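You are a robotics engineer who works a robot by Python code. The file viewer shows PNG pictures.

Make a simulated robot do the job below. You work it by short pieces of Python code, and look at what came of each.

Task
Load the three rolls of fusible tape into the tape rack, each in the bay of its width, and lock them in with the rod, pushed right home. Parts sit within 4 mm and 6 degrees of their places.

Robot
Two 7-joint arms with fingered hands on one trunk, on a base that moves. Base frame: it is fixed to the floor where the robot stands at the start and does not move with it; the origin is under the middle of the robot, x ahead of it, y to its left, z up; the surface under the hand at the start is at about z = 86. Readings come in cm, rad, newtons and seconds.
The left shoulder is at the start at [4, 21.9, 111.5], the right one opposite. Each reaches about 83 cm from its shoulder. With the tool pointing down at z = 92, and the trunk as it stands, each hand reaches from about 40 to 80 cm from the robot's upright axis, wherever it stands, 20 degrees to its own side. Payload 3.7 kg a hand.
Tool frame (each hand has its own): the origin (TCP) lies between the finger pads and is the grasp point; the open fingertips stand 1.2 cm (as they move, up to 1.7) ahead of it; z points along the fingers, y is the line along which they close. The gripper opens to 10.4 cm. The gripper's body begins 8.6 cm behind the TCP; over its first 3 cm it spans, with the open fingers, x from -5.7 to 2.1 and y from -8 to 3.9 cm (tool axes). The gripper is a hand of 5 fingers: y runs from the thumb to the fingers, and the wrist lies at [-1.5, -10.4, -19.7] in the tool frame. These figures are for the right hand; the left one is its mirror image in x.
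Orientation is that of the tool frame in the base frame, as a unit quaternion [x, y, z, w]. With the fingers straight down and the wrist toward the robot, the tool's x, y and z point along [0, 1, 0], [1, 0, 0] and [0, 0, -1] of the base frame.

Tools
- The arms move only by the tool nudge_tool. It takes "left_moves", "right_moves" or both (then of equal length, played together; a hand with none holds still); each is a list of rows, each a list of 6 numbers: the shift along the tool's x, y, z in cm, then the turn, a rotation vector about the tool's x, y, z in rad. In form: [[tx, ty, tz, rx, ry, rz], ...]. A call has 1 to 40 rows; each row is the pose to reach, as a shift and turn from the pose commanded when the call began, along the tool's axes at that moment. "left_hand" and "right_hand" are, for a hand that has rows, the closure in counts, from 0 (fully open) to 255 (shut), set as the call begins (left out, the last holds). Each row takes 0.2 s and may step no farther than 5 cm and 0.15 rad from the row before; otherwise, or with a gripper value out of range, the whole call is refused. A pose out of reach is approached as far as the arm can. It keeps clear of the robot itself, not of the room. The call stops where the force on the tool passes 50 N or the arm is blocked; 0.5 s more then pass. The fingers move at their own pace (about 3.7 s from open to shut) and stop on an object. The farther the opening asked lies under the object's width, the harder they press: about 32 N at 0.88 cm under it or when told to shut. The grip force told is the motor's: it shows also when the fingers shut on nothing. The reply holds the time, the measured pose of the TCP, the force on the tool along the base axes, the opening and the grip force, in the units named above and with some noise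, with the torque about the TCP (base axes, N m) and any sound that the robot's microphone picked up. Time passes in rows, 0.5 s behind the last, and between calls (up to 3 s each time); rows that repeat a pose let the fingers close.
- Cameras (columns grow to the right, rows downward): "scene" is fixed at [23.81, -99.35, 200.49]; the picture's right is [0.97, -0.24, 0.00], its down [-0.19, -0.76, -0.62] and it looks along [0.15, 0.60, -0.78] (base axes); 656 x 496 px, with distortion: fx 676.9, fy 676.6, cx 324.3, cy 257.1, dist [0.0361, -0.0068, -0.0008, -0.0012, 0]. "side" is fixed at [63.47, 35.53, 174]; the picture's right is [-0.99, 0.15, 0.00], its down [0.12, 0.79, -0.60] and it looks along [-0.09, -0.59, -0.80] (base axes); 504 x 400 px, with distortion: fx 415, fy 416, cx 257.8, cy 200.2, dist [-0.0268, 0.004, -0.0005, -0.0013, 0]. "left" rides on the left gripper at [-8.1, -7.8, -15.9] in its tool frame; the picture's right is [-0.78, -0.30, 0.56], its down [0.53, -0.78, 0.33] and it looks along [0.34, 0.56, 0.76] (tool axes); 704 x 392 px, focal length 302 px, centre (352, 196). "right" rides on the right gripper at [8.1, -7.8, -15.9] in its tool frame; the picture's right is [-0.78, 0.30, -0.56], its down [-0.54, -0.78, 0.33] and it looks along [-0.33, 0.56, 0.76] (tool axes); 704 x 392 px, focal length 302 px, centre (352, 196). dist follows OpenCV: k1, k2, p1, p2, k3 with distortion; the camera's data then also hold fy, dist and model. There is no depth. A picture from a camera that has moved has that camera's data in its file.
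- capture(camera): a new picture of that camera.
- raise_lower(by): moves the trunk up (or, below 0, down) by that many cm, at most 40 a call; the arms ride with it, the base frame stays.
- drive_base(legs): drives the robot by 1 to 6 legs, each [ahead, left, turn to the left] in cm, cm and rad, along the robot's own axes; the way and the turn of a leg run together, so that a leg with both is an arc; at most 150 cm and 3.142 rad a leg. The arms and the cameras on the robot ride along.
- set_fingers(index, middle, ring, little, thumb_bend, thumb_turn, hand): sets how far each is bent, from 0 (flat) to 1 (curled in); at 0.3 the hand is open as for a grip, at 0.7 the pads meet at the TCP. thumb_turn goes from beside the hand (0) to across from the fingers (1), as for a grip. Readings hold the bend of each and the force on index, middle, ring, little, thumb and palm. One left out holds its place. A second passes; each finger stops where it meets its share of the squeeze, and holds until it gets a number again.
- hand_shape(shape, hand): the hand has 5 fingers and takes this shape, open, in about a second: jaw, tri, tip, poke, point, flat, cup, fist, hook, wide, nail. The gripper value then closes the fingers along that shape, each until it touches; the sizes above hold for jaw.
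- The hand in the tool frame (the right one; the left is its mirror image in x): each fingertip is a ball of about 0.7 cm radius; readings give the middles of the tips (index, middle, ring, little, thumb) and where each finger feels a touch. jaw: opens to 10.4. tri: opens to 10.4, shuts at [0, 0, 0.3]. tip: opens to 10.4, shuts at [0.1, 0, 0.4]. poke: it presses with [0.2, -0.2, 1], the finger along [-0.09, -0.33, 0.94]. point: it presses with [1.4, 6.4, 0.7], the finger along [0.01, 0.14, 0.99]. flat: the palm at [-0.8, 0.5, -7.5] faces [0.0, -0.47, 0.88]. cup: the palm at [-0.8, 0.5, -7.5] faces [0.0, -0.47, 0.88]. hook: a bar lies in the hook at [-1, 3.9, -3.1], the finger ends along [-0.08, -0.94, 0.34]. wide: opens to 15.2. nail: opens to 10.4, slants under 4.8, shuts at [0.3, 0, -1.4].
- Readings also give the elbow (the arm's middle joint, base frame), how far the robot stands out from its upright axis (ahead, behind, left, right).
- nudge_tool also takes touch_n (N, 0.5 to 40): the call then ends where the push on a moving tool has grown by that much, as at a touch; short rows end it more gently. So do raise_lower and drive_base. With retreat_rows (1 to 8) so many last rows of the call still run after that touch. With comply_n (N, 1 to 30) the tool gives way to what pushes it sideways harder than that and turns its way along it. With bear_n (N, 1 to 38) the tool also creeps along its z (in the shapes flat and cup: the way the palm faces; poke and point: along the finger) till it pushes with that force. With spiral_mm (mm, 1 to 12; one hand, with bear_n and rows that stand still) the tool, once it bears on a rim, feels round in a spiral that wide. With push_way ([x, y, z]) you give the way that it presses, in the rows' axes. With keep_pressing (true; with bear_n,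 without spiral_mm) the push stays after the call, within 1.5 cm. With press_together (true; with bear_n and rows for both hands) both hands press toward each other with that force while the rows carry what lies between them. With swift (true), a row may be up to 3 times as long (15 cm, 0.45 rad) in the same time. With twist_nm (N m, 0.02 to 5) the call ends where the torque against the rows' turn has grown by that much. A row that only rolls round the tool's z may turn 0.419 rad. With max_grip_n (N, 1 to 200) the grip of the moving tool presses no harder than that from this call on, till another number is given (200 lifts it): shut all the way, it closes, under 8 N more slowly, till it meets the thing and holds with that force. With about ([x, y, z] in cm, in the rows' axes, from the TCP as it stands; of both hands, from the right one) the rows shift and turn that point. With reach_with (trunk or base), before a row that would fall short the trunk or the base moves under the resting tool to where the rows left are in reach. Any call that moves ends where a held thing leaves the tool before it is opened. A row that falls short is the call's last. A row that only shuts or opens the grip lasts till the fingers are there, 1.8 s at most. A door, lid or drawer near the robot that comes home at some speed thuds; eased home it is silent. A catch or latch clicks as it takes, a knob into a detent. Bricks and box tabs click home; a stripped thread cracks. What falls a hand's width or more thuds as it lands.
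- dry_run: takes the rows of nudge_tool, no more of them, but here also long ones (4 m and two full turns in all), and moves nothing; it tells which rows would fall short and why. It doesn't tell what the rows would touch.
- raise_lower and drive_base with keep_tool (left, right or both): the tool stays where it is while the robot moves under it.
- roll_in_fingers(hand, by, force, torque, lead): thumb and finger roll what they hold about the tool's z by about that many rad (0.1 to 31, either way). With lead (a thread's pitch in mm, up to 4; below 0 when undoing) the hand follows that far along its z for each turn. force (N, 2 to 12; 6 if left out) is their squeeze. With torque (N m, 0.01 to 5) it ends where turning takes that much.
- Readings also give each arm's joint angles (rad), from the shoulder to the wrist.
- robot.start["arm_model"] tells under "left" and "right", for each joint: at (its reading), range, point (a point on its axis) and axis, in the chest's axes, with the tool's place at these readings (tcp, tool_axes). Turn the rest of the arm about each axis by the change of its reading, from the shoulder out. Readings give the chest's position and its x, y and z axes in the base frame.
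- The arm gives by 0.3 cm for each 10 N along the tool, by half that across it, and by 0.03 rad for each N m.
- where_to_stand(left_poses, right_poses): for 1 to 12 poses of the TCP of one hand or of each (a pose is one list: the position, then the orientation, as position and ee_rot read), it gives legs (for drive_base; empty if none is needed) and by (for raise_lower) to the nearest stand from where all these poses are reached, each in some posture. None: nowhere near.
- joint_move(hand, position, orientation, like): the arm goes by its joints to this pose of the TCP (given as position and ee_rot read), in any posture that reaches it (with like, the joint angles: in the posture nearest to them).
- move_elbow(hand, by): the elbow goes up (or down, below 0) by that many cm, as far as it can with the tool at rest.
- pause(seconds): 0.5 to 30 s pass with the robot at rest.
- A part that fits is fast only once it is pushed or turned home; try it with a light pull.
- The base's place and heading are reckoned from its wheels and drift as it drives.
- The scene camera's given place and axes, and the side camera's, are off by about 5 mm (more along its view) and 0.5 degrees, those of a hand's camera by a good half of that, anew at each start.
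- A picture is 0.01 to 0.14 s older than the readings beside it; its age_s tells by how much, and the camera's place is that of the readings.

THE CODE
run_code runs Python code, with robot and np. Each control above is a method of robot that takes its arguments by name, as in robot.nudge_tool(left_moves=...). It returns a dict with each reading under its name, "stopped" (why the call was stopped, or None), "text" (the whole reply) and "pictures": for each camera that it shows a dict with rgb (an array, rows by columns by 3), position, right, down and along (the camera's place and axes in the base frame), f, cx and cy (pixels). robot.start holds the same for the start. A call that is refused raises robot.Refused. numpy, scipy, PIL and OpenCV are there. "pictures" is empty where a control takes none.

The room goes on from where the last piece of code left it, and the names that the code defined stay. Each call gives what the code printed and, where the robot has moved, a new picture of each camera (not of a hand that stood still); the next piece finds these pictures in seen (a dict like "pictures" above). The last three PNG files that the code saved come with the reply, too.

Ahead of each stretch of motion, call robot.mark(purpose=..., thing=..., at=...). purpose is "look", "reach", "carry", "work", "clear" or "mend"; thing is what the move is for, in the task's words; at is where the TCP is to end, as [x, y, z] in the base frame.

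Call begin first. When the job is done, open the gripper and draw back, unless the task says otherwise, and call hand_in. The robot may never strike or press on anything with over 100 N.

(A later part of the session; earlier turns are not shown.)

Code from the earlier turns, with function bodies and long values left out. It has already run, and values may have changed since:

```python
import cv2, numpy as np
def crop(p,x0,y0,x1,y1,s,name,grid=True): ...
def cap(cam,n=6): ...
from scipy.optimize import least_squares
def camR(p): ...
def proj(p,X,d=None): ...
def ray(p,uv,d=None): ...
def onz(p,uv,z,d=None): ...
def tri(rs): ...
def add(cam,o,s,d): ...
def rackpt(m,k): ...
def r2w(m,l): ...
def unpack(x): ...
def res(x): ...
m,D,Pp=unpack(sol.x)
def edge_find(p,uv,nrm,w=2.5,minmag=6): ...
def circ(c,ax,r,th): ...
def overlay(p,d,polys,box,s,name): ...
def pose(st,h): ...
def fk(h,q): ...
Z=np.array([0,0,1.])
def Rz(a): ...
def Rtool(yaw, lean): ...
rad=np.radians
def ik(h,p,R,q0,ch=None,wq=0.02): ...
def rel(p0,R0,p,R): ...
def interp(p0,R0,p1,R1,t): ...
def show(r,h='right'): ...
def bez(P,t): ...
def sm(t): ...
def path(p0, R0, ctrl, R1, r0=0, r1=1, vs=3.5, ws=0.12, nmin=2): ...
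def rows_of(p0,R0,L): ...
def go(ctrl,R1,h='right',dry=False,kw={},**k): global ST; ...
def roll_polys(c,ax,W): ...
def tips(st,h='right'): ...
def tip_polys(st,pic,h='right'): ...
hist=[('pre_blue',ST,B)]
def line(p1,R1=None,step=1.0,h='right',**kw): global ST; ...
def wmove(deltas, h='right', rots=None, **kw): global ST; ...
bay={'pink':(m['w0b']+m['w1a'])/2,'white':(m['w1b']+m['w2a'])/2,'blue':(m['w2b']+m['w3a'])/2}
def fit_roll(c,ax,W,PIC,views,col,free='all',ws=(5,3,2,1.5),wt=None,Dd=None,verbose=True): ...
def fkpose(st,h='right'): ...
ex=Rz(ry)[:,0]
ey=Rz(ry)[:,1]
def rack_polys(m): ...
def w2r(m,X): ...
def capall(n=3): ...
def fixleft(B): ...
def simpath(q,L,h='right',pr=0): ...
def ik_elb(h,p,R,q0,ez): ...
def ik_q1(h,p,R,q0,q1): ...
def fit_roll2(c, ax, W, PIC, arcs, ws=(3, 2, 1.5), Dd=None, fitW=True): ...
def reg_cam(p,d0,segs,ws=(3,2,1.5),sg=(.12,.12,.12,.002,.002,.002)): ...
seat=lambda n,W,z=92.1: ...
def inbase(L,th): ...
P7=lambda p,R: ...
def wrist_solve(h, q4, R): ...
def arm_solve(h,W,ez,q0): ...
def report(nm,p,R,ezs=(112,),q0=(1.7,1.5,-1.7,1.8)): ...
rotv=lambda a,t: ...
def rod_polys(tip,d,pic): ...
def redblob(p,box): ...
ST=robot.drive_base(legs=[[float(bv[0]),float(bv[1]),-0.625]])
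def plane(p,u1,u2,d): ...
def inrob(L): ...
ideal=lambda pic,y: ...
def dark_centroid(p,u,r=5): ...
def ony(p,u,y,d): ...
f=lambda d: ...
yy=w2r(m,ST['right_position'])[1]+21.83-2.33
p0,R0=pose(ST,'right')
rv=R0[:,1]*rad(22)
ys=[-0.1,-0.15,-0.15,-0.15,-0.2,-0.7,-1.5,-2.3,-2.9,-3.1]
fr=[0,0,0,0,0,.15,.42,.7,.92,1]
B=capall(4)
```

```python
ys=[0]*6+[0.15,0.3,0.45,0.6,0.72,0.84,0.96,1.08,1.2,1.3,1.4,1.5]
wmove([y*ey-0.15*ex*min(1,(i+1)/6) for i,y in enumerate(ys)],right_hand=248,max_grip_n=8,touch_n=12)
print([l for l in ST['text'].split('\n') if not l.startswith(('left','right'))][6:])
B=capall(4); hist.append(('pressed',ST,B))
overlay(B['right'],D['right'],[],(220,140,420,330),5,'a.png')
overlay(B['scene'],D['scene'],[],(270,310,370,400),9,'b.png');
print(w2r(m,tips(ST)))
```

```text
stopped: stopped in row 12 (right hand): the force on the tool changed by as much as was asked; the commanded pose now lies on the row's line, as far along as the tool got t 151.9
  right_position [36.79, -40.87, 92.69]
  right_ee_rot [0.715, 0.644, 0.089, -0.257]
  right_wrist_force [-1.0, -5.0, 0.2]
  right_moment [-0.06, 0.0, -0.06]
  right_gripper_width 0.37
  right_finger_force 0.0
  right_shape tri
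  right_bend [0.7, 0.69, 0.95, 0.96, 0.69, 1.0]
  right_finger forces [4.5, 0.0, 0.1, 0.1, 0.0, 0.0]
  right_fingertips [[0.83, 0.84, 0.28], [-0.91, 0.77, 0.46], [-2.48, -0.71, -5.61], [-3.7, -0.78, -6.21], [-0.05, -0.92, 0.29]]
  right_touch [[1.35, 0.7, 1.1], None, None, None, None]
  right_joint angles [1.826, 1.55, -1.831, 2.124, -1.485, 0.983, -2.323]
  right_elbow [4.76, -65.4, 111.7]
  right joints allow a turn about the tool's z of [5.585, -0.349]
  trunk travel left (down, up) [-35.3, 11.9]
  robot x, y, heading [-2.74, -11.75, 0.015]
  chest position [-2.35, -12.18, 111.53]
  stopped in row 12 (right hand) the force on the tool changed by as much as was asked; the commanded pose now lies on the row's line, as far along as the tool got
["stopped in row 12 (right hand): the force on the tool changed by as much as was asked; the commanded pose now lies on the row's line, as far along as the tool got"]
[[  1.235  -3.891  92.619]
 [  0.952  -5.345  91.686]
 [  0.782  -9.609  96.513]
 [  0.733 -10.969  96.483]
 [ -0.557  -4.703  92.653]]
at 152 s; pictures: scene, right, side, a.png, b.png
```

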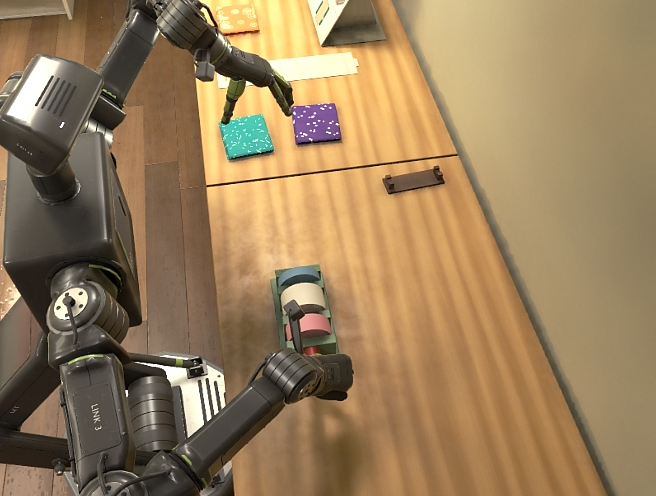

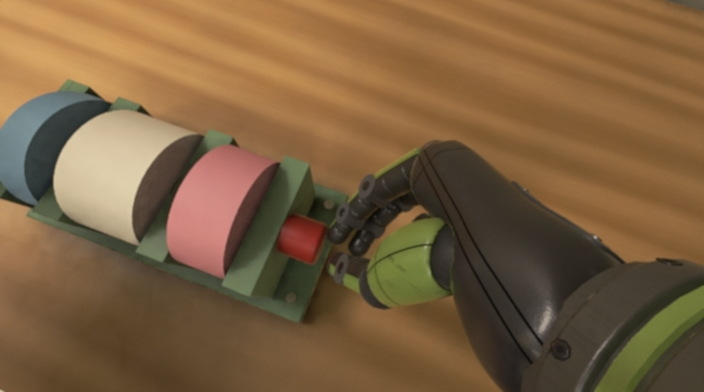

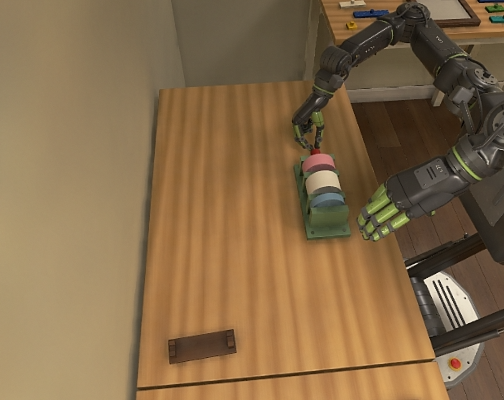

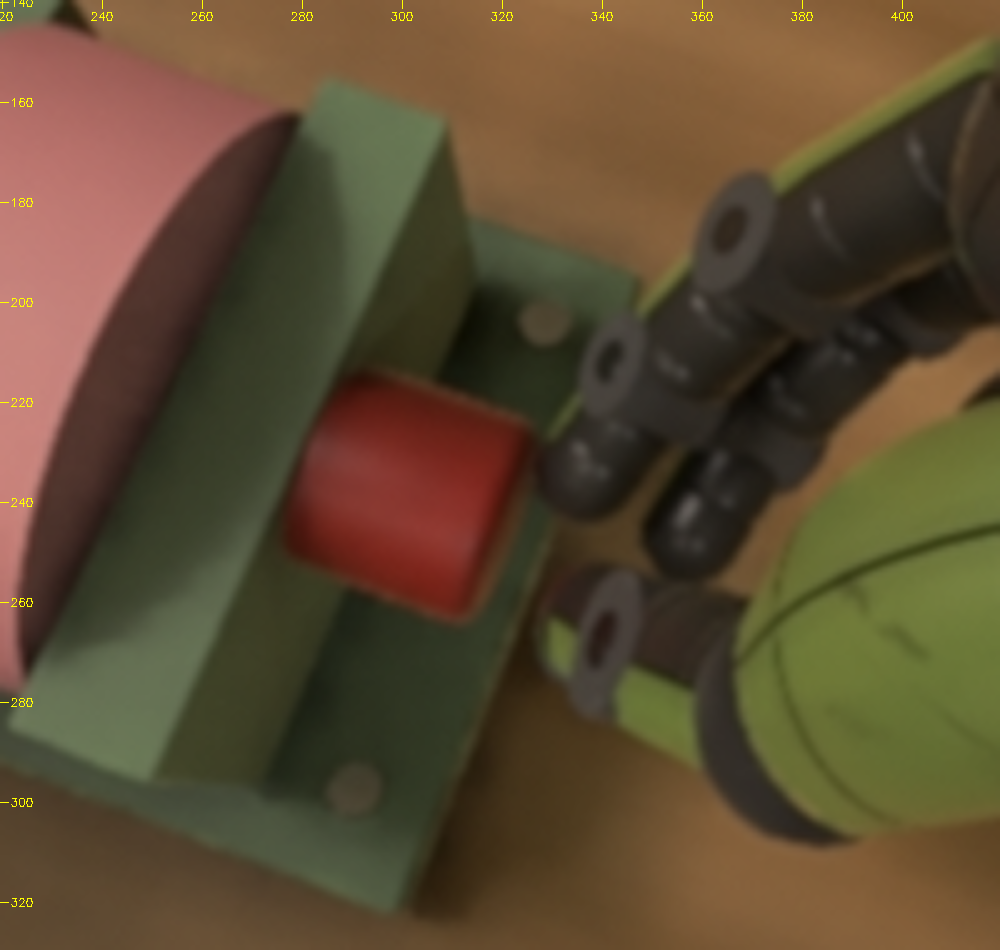

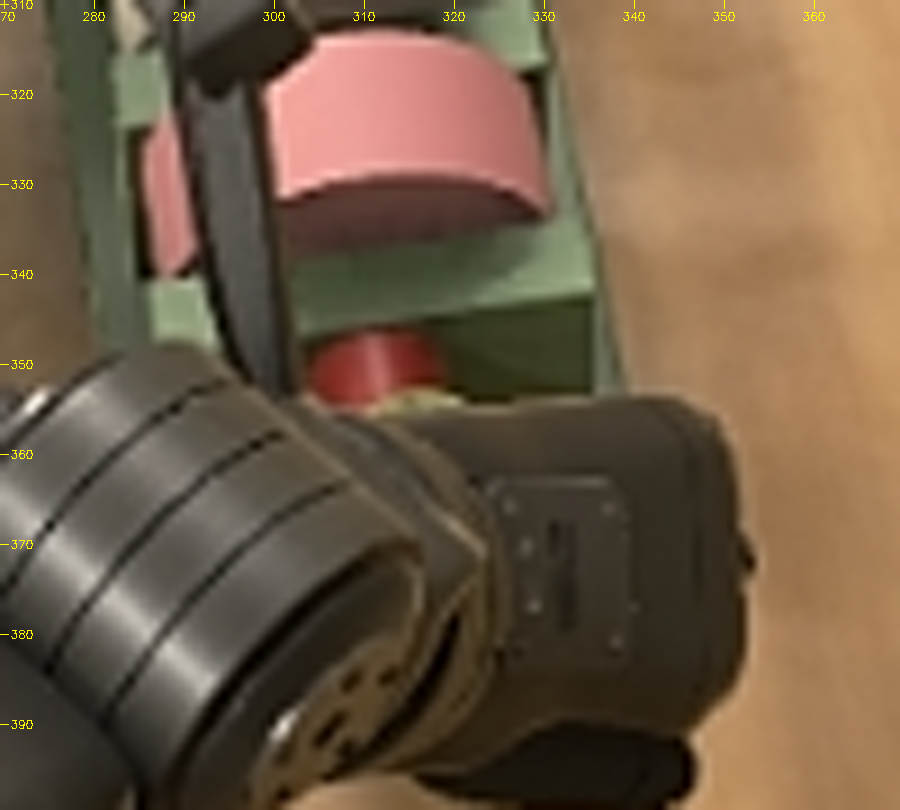

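```python
pic=B['right']; U=lambda x,y:np.array([220+x/5,140+y/5])
pts=[(('w',0,1,1),U(330,77)),(('w',0,1,-1),U(447,120)),(('w',0,-1,-1),U(150,781)),(('w',0,-1,1),U(8,721)),(('wb',0,1,-1),U(479,275)),(('wb',0,-1,-1),U(265,787)),(('s',1,-1),U(546,323)),(('s',-1,-1),U(355,789))]
f=lambda d:np.r_[np.concatenate([proj(pic,rackpt(m,k),d)[0]-u for k,u in pts]),(d-D['right'])/np.array([.4,.4,.4,.005,.005,.005])]
dd=least_squares(f,D['right']).x; print(f(dd).round(1))
th=np.linspace(0,6.3,40)
kn=lambda y:[circ(r2w(m,[0,y,92.08]),ey,1.38,th),circ(r2w(m,[0,y-2.4,92.08]),ey,1.38,th)]
overlay(pic,dd,kn(0)+rack_polys(m)[:1],(255,190,355,285),10,'a.png')
overlay(B['scene'],D['scene'],kn(0),(295,335,330,370),24,'b.png')
overlay(B['side'],D['side'],kn(0),(300,138,330,163),28,'c.png');
```

```text
[-0.   0.2 -0.  -0.2 -0.7 -0.4  0.9  1.1  0.1 -0.6 -1.3 -0.3  0.3  0.2  0.6 -0.3 -0.7  0.3 -0.3  0.3 -0.3  0. ]
at 152 s; pictures: a.png, b.png, c.png
```

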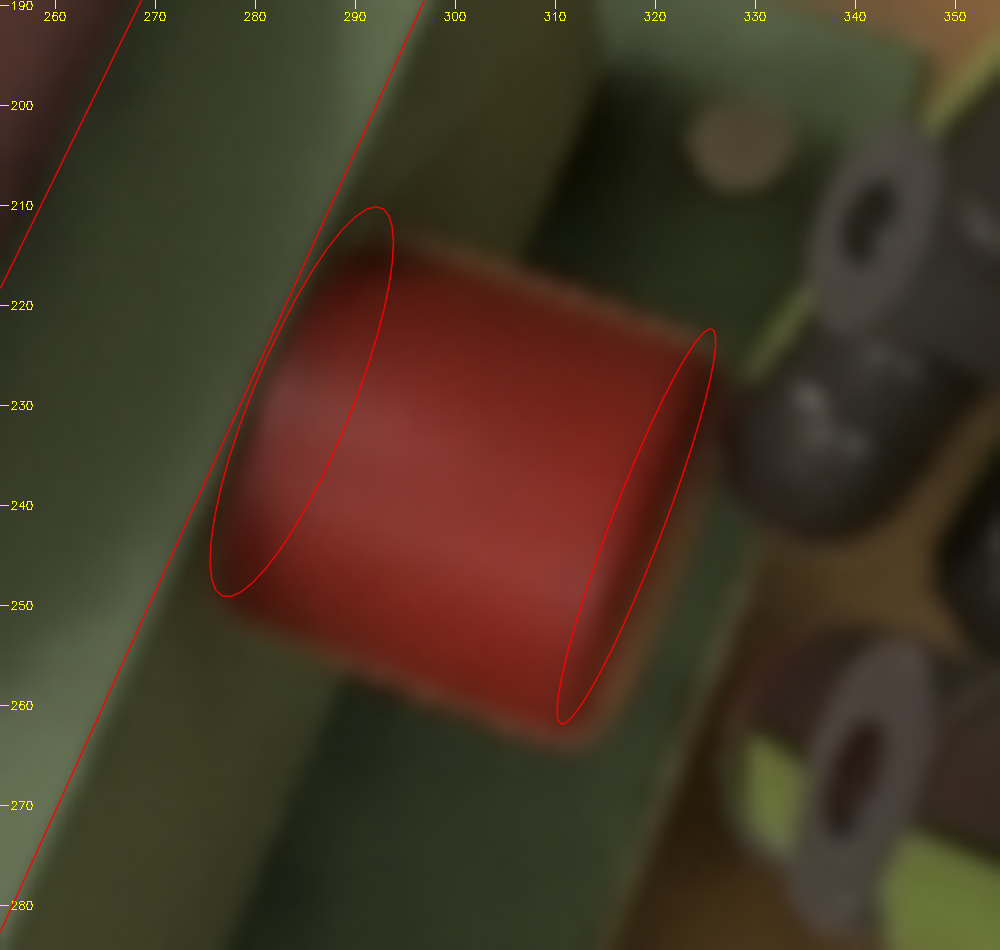

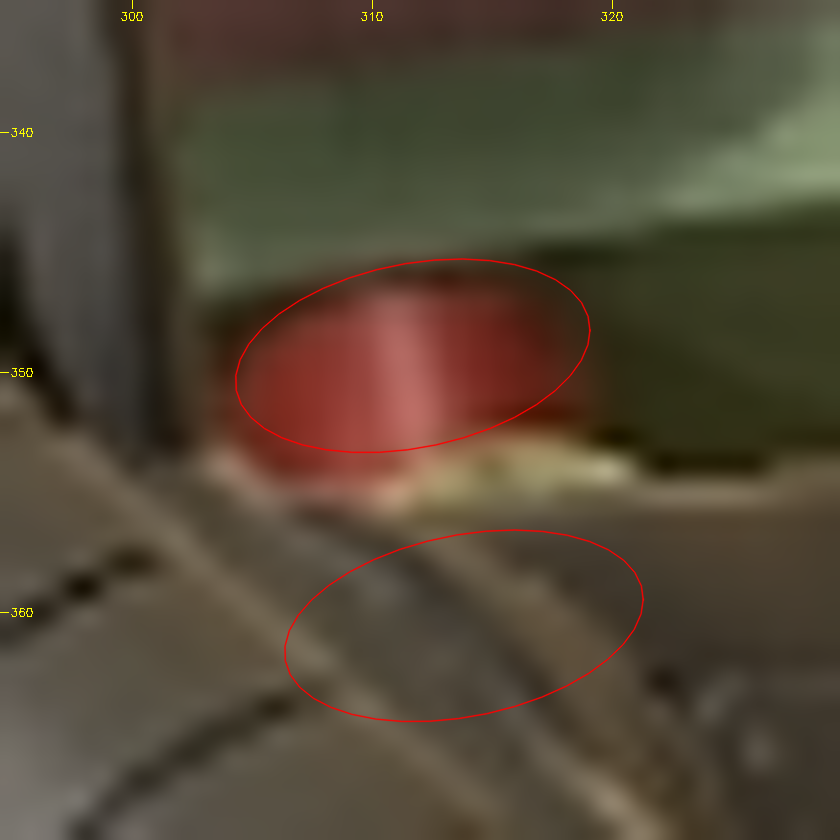

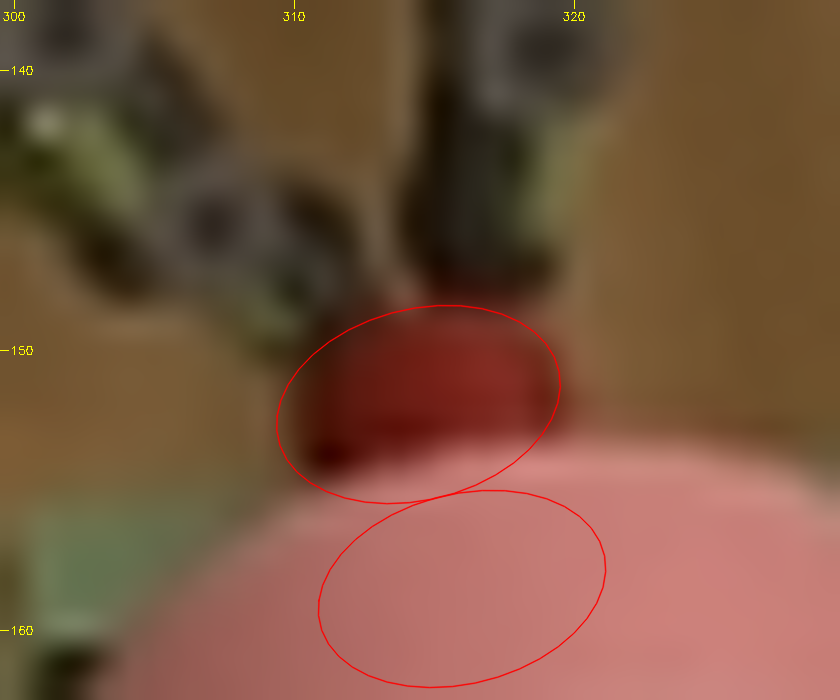

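```python
p0,R0=pose(ST,'right'); end=p0-13*ey+14*Z+[3,0,0]
robot.mark(purpose='clear',thing='rod and tape rack',at=[float(x) for x in end])
L=go([p0-7*ey+2*Z,end],R0,vs=2.2,kw=dict(right_hand=0,max_grip_n=200))
B=capall(5)
for n,W,col in (('pink',3.5,'pink'),('white',5.0,'white'),('blue',2.0,'blue')):
    c0=r2w(m,[0,bay[n],91.95])
    def mk(v,c0=c0,W=W):
        def ok(u,s):
            top=proj(B[v],c0-s*ey*W/2+4.2*Z,D[v])[0]; return np.linalg.norm(u-top)<(15 if v=='scene' else 11)
        return ok
    print(n,'bay',round(bay[n],2)); fit_roll2(c0,-ey,W,B,{v:mk(v) for v in ('scene','side')},ws=(2,1.5),fitW=False)
overlay(B['scene'],D['scene'],[],(255,250,365,395),7,'a.png')
overlay(B['side'],D['side'],[],(280,135,370,245),8,'b.png');
```

```text
12 rows; every row is in reach
stopped: None t 154.8
  right_position [38.95, -53.77, 106.39]
  right_ee_rot [0.711, 0.648, 0.089, -0.26]
  right_wrist_force [0.4, -0.3, -0.2]
  right_moment [-0.03, -0.02, 0.01]
  right_gripper_width 9.7
  right_finger_force 0.0
  right_shape tri
  right_bend [0.3, 0.3, 0.95, 0.96, 0.35, 0.97]
  right_finger forces [0.0, 0.0, 0.0, 0.1, 0.1, 0.0]
  right_fingertips [[0.89, 5.77, 0.32], [-0.94, 5.84, 0.41], [-2.48, -0.71, -5.61], [-3.7, -0.78, -6.21], [-0.04, -5.9, 0.13]]
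  right_joint angles [1.969, 1.504, -1.545, 1.604, -1.203, 1.494, -2.71]
  right_elbow [5.68, -65.4, 113.37]
  right joints allow a turn about the tool's z of [1.92, -0.175]
  trunk travel left (down, up) [-35.3, 11.9]
  robot x, y, heading [-2.74, -11.75, 0.015]
  chest position [-2.39, -12.16, 111.45]
err [-0.025  0.074 -0.3  ] [0.323 0.063 0.653]
pink bay 3.61
['scene', 'side'] rack [-0.037  3.575 91.917] ax [-0.003 -1.     0.001] W 3.5 [31, 34] med 0.06
white bay 9.91
['scene', 'side'] rack [-0.047 10.019 91.929] ax [ 0.003 -1.    -0.   ] W 5.0 [34, 31] med 0.1
blue bay 15.49
['scene', 'side'] rack [ 0.008 15.706 91.937] ax [ 0.023 -0.999 -0.035] W 2.0 [32, 30] med 0.1
at 161 s; pictures: scene, right, side, a.png, b.png
```

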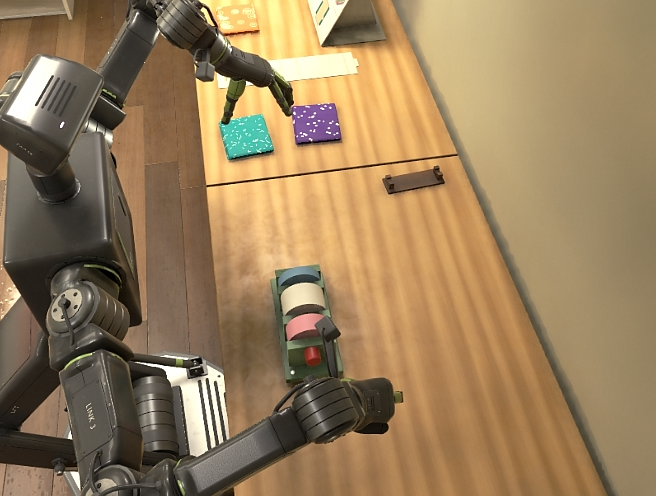

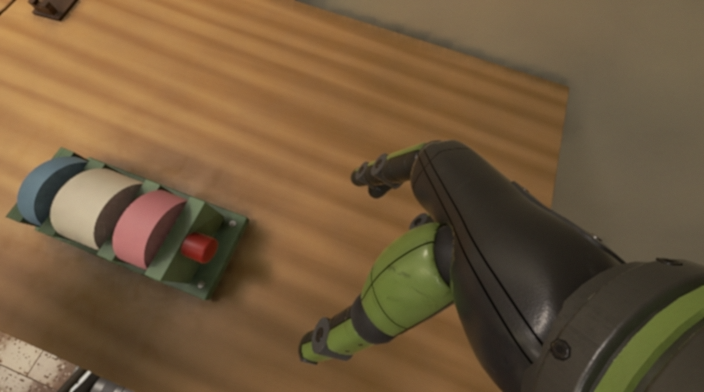

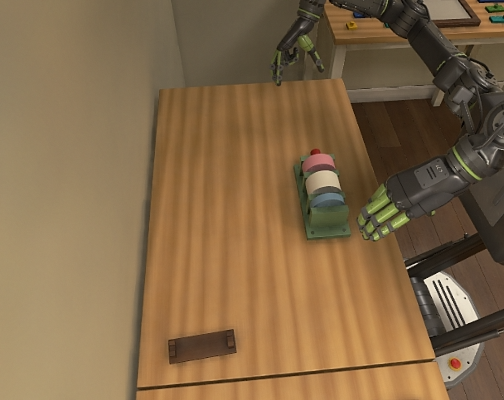

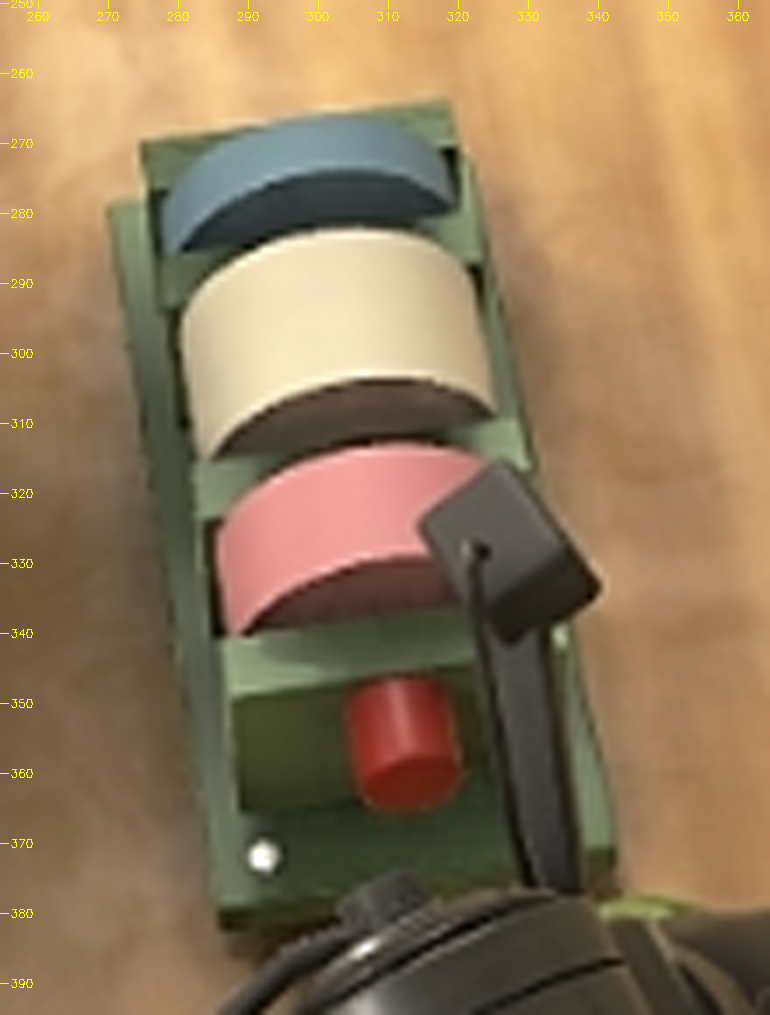

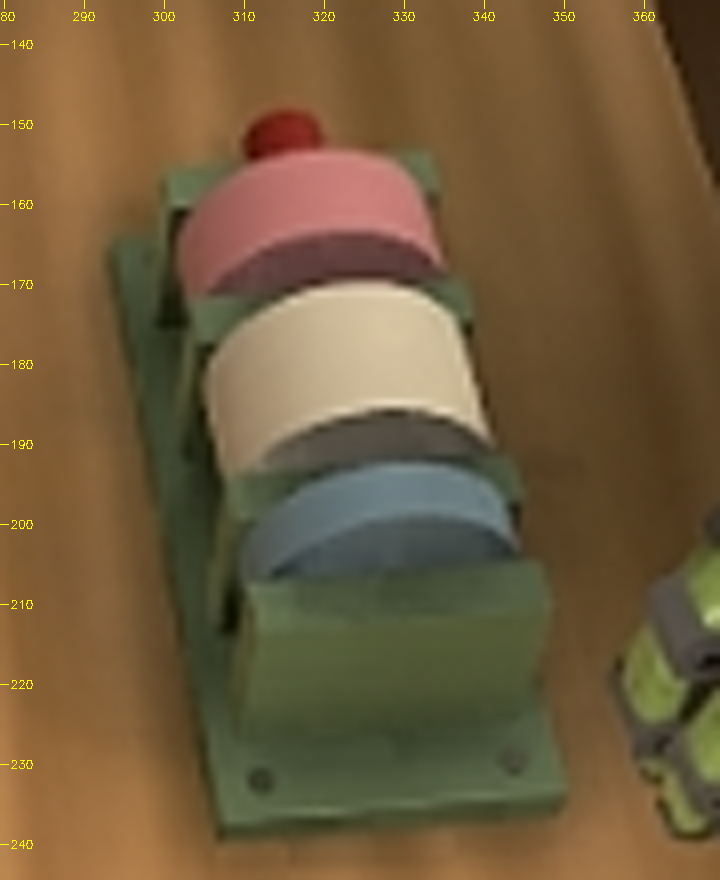

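```python
from PIL import Image
for c in ["scene","side"]:
    r = robot.capture(camera=c)
    im = Image.fromarray(np.asarray(r["pictures"][c]["rgb"]).astype(np.uint8))
    im = im.resize((im.width*2, im.height*2), Image.LANCZOS)
    im.save(f"final_{c}.png")
print(r["text"][:1500])
```

```text
taken
at 164 s; pictures: final_scene.png, final_side.png
```

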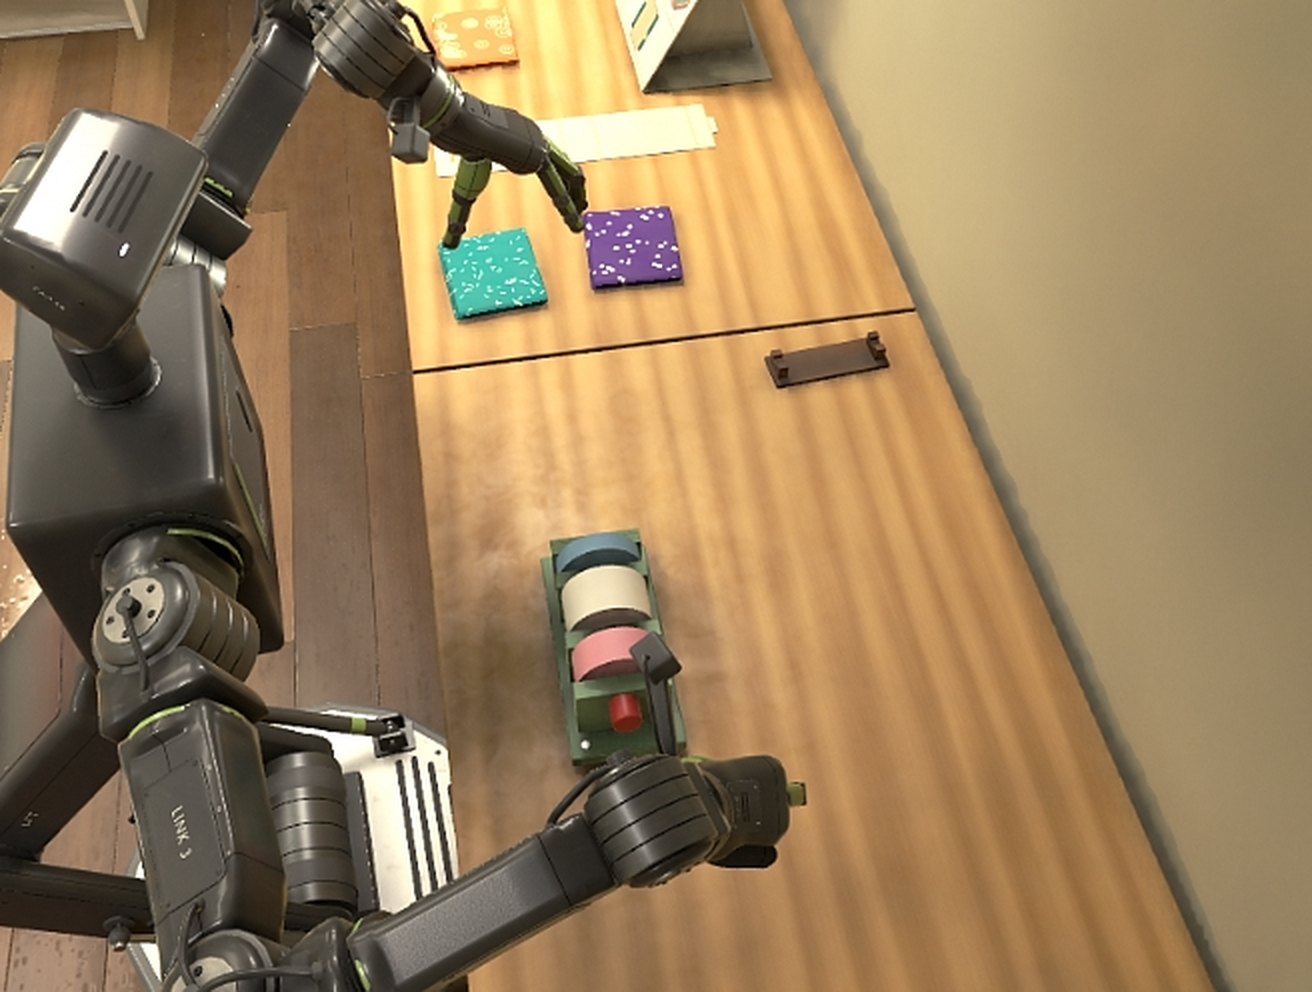

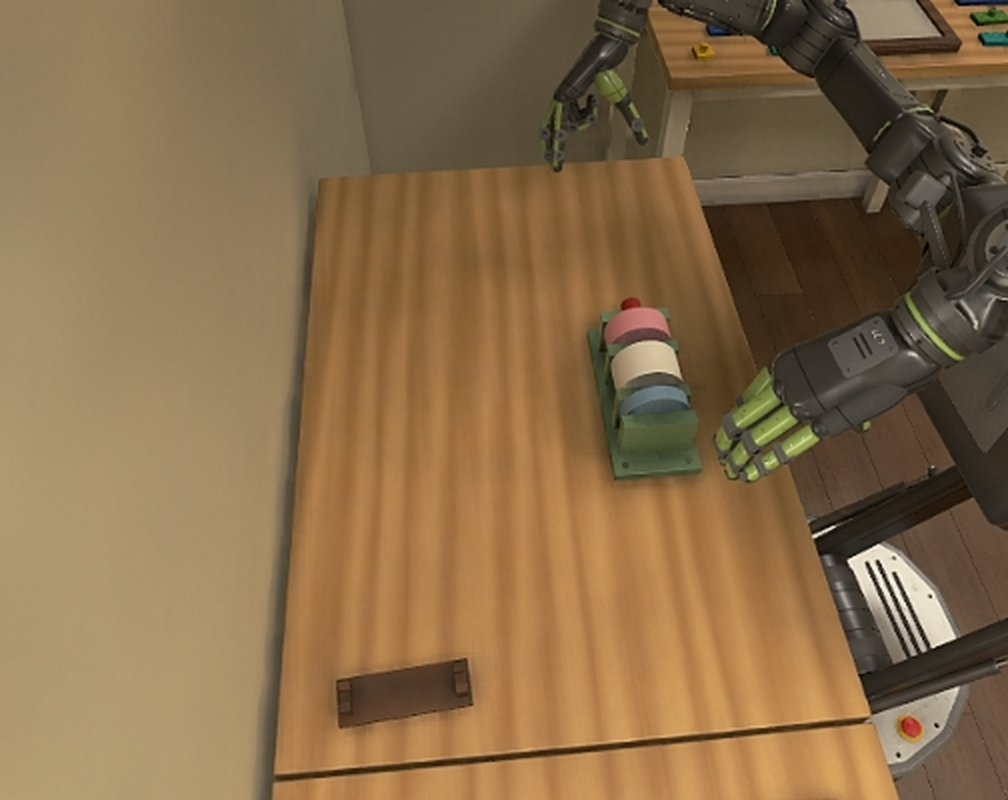

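Request:
hand_in()

```text
Handed in.
```

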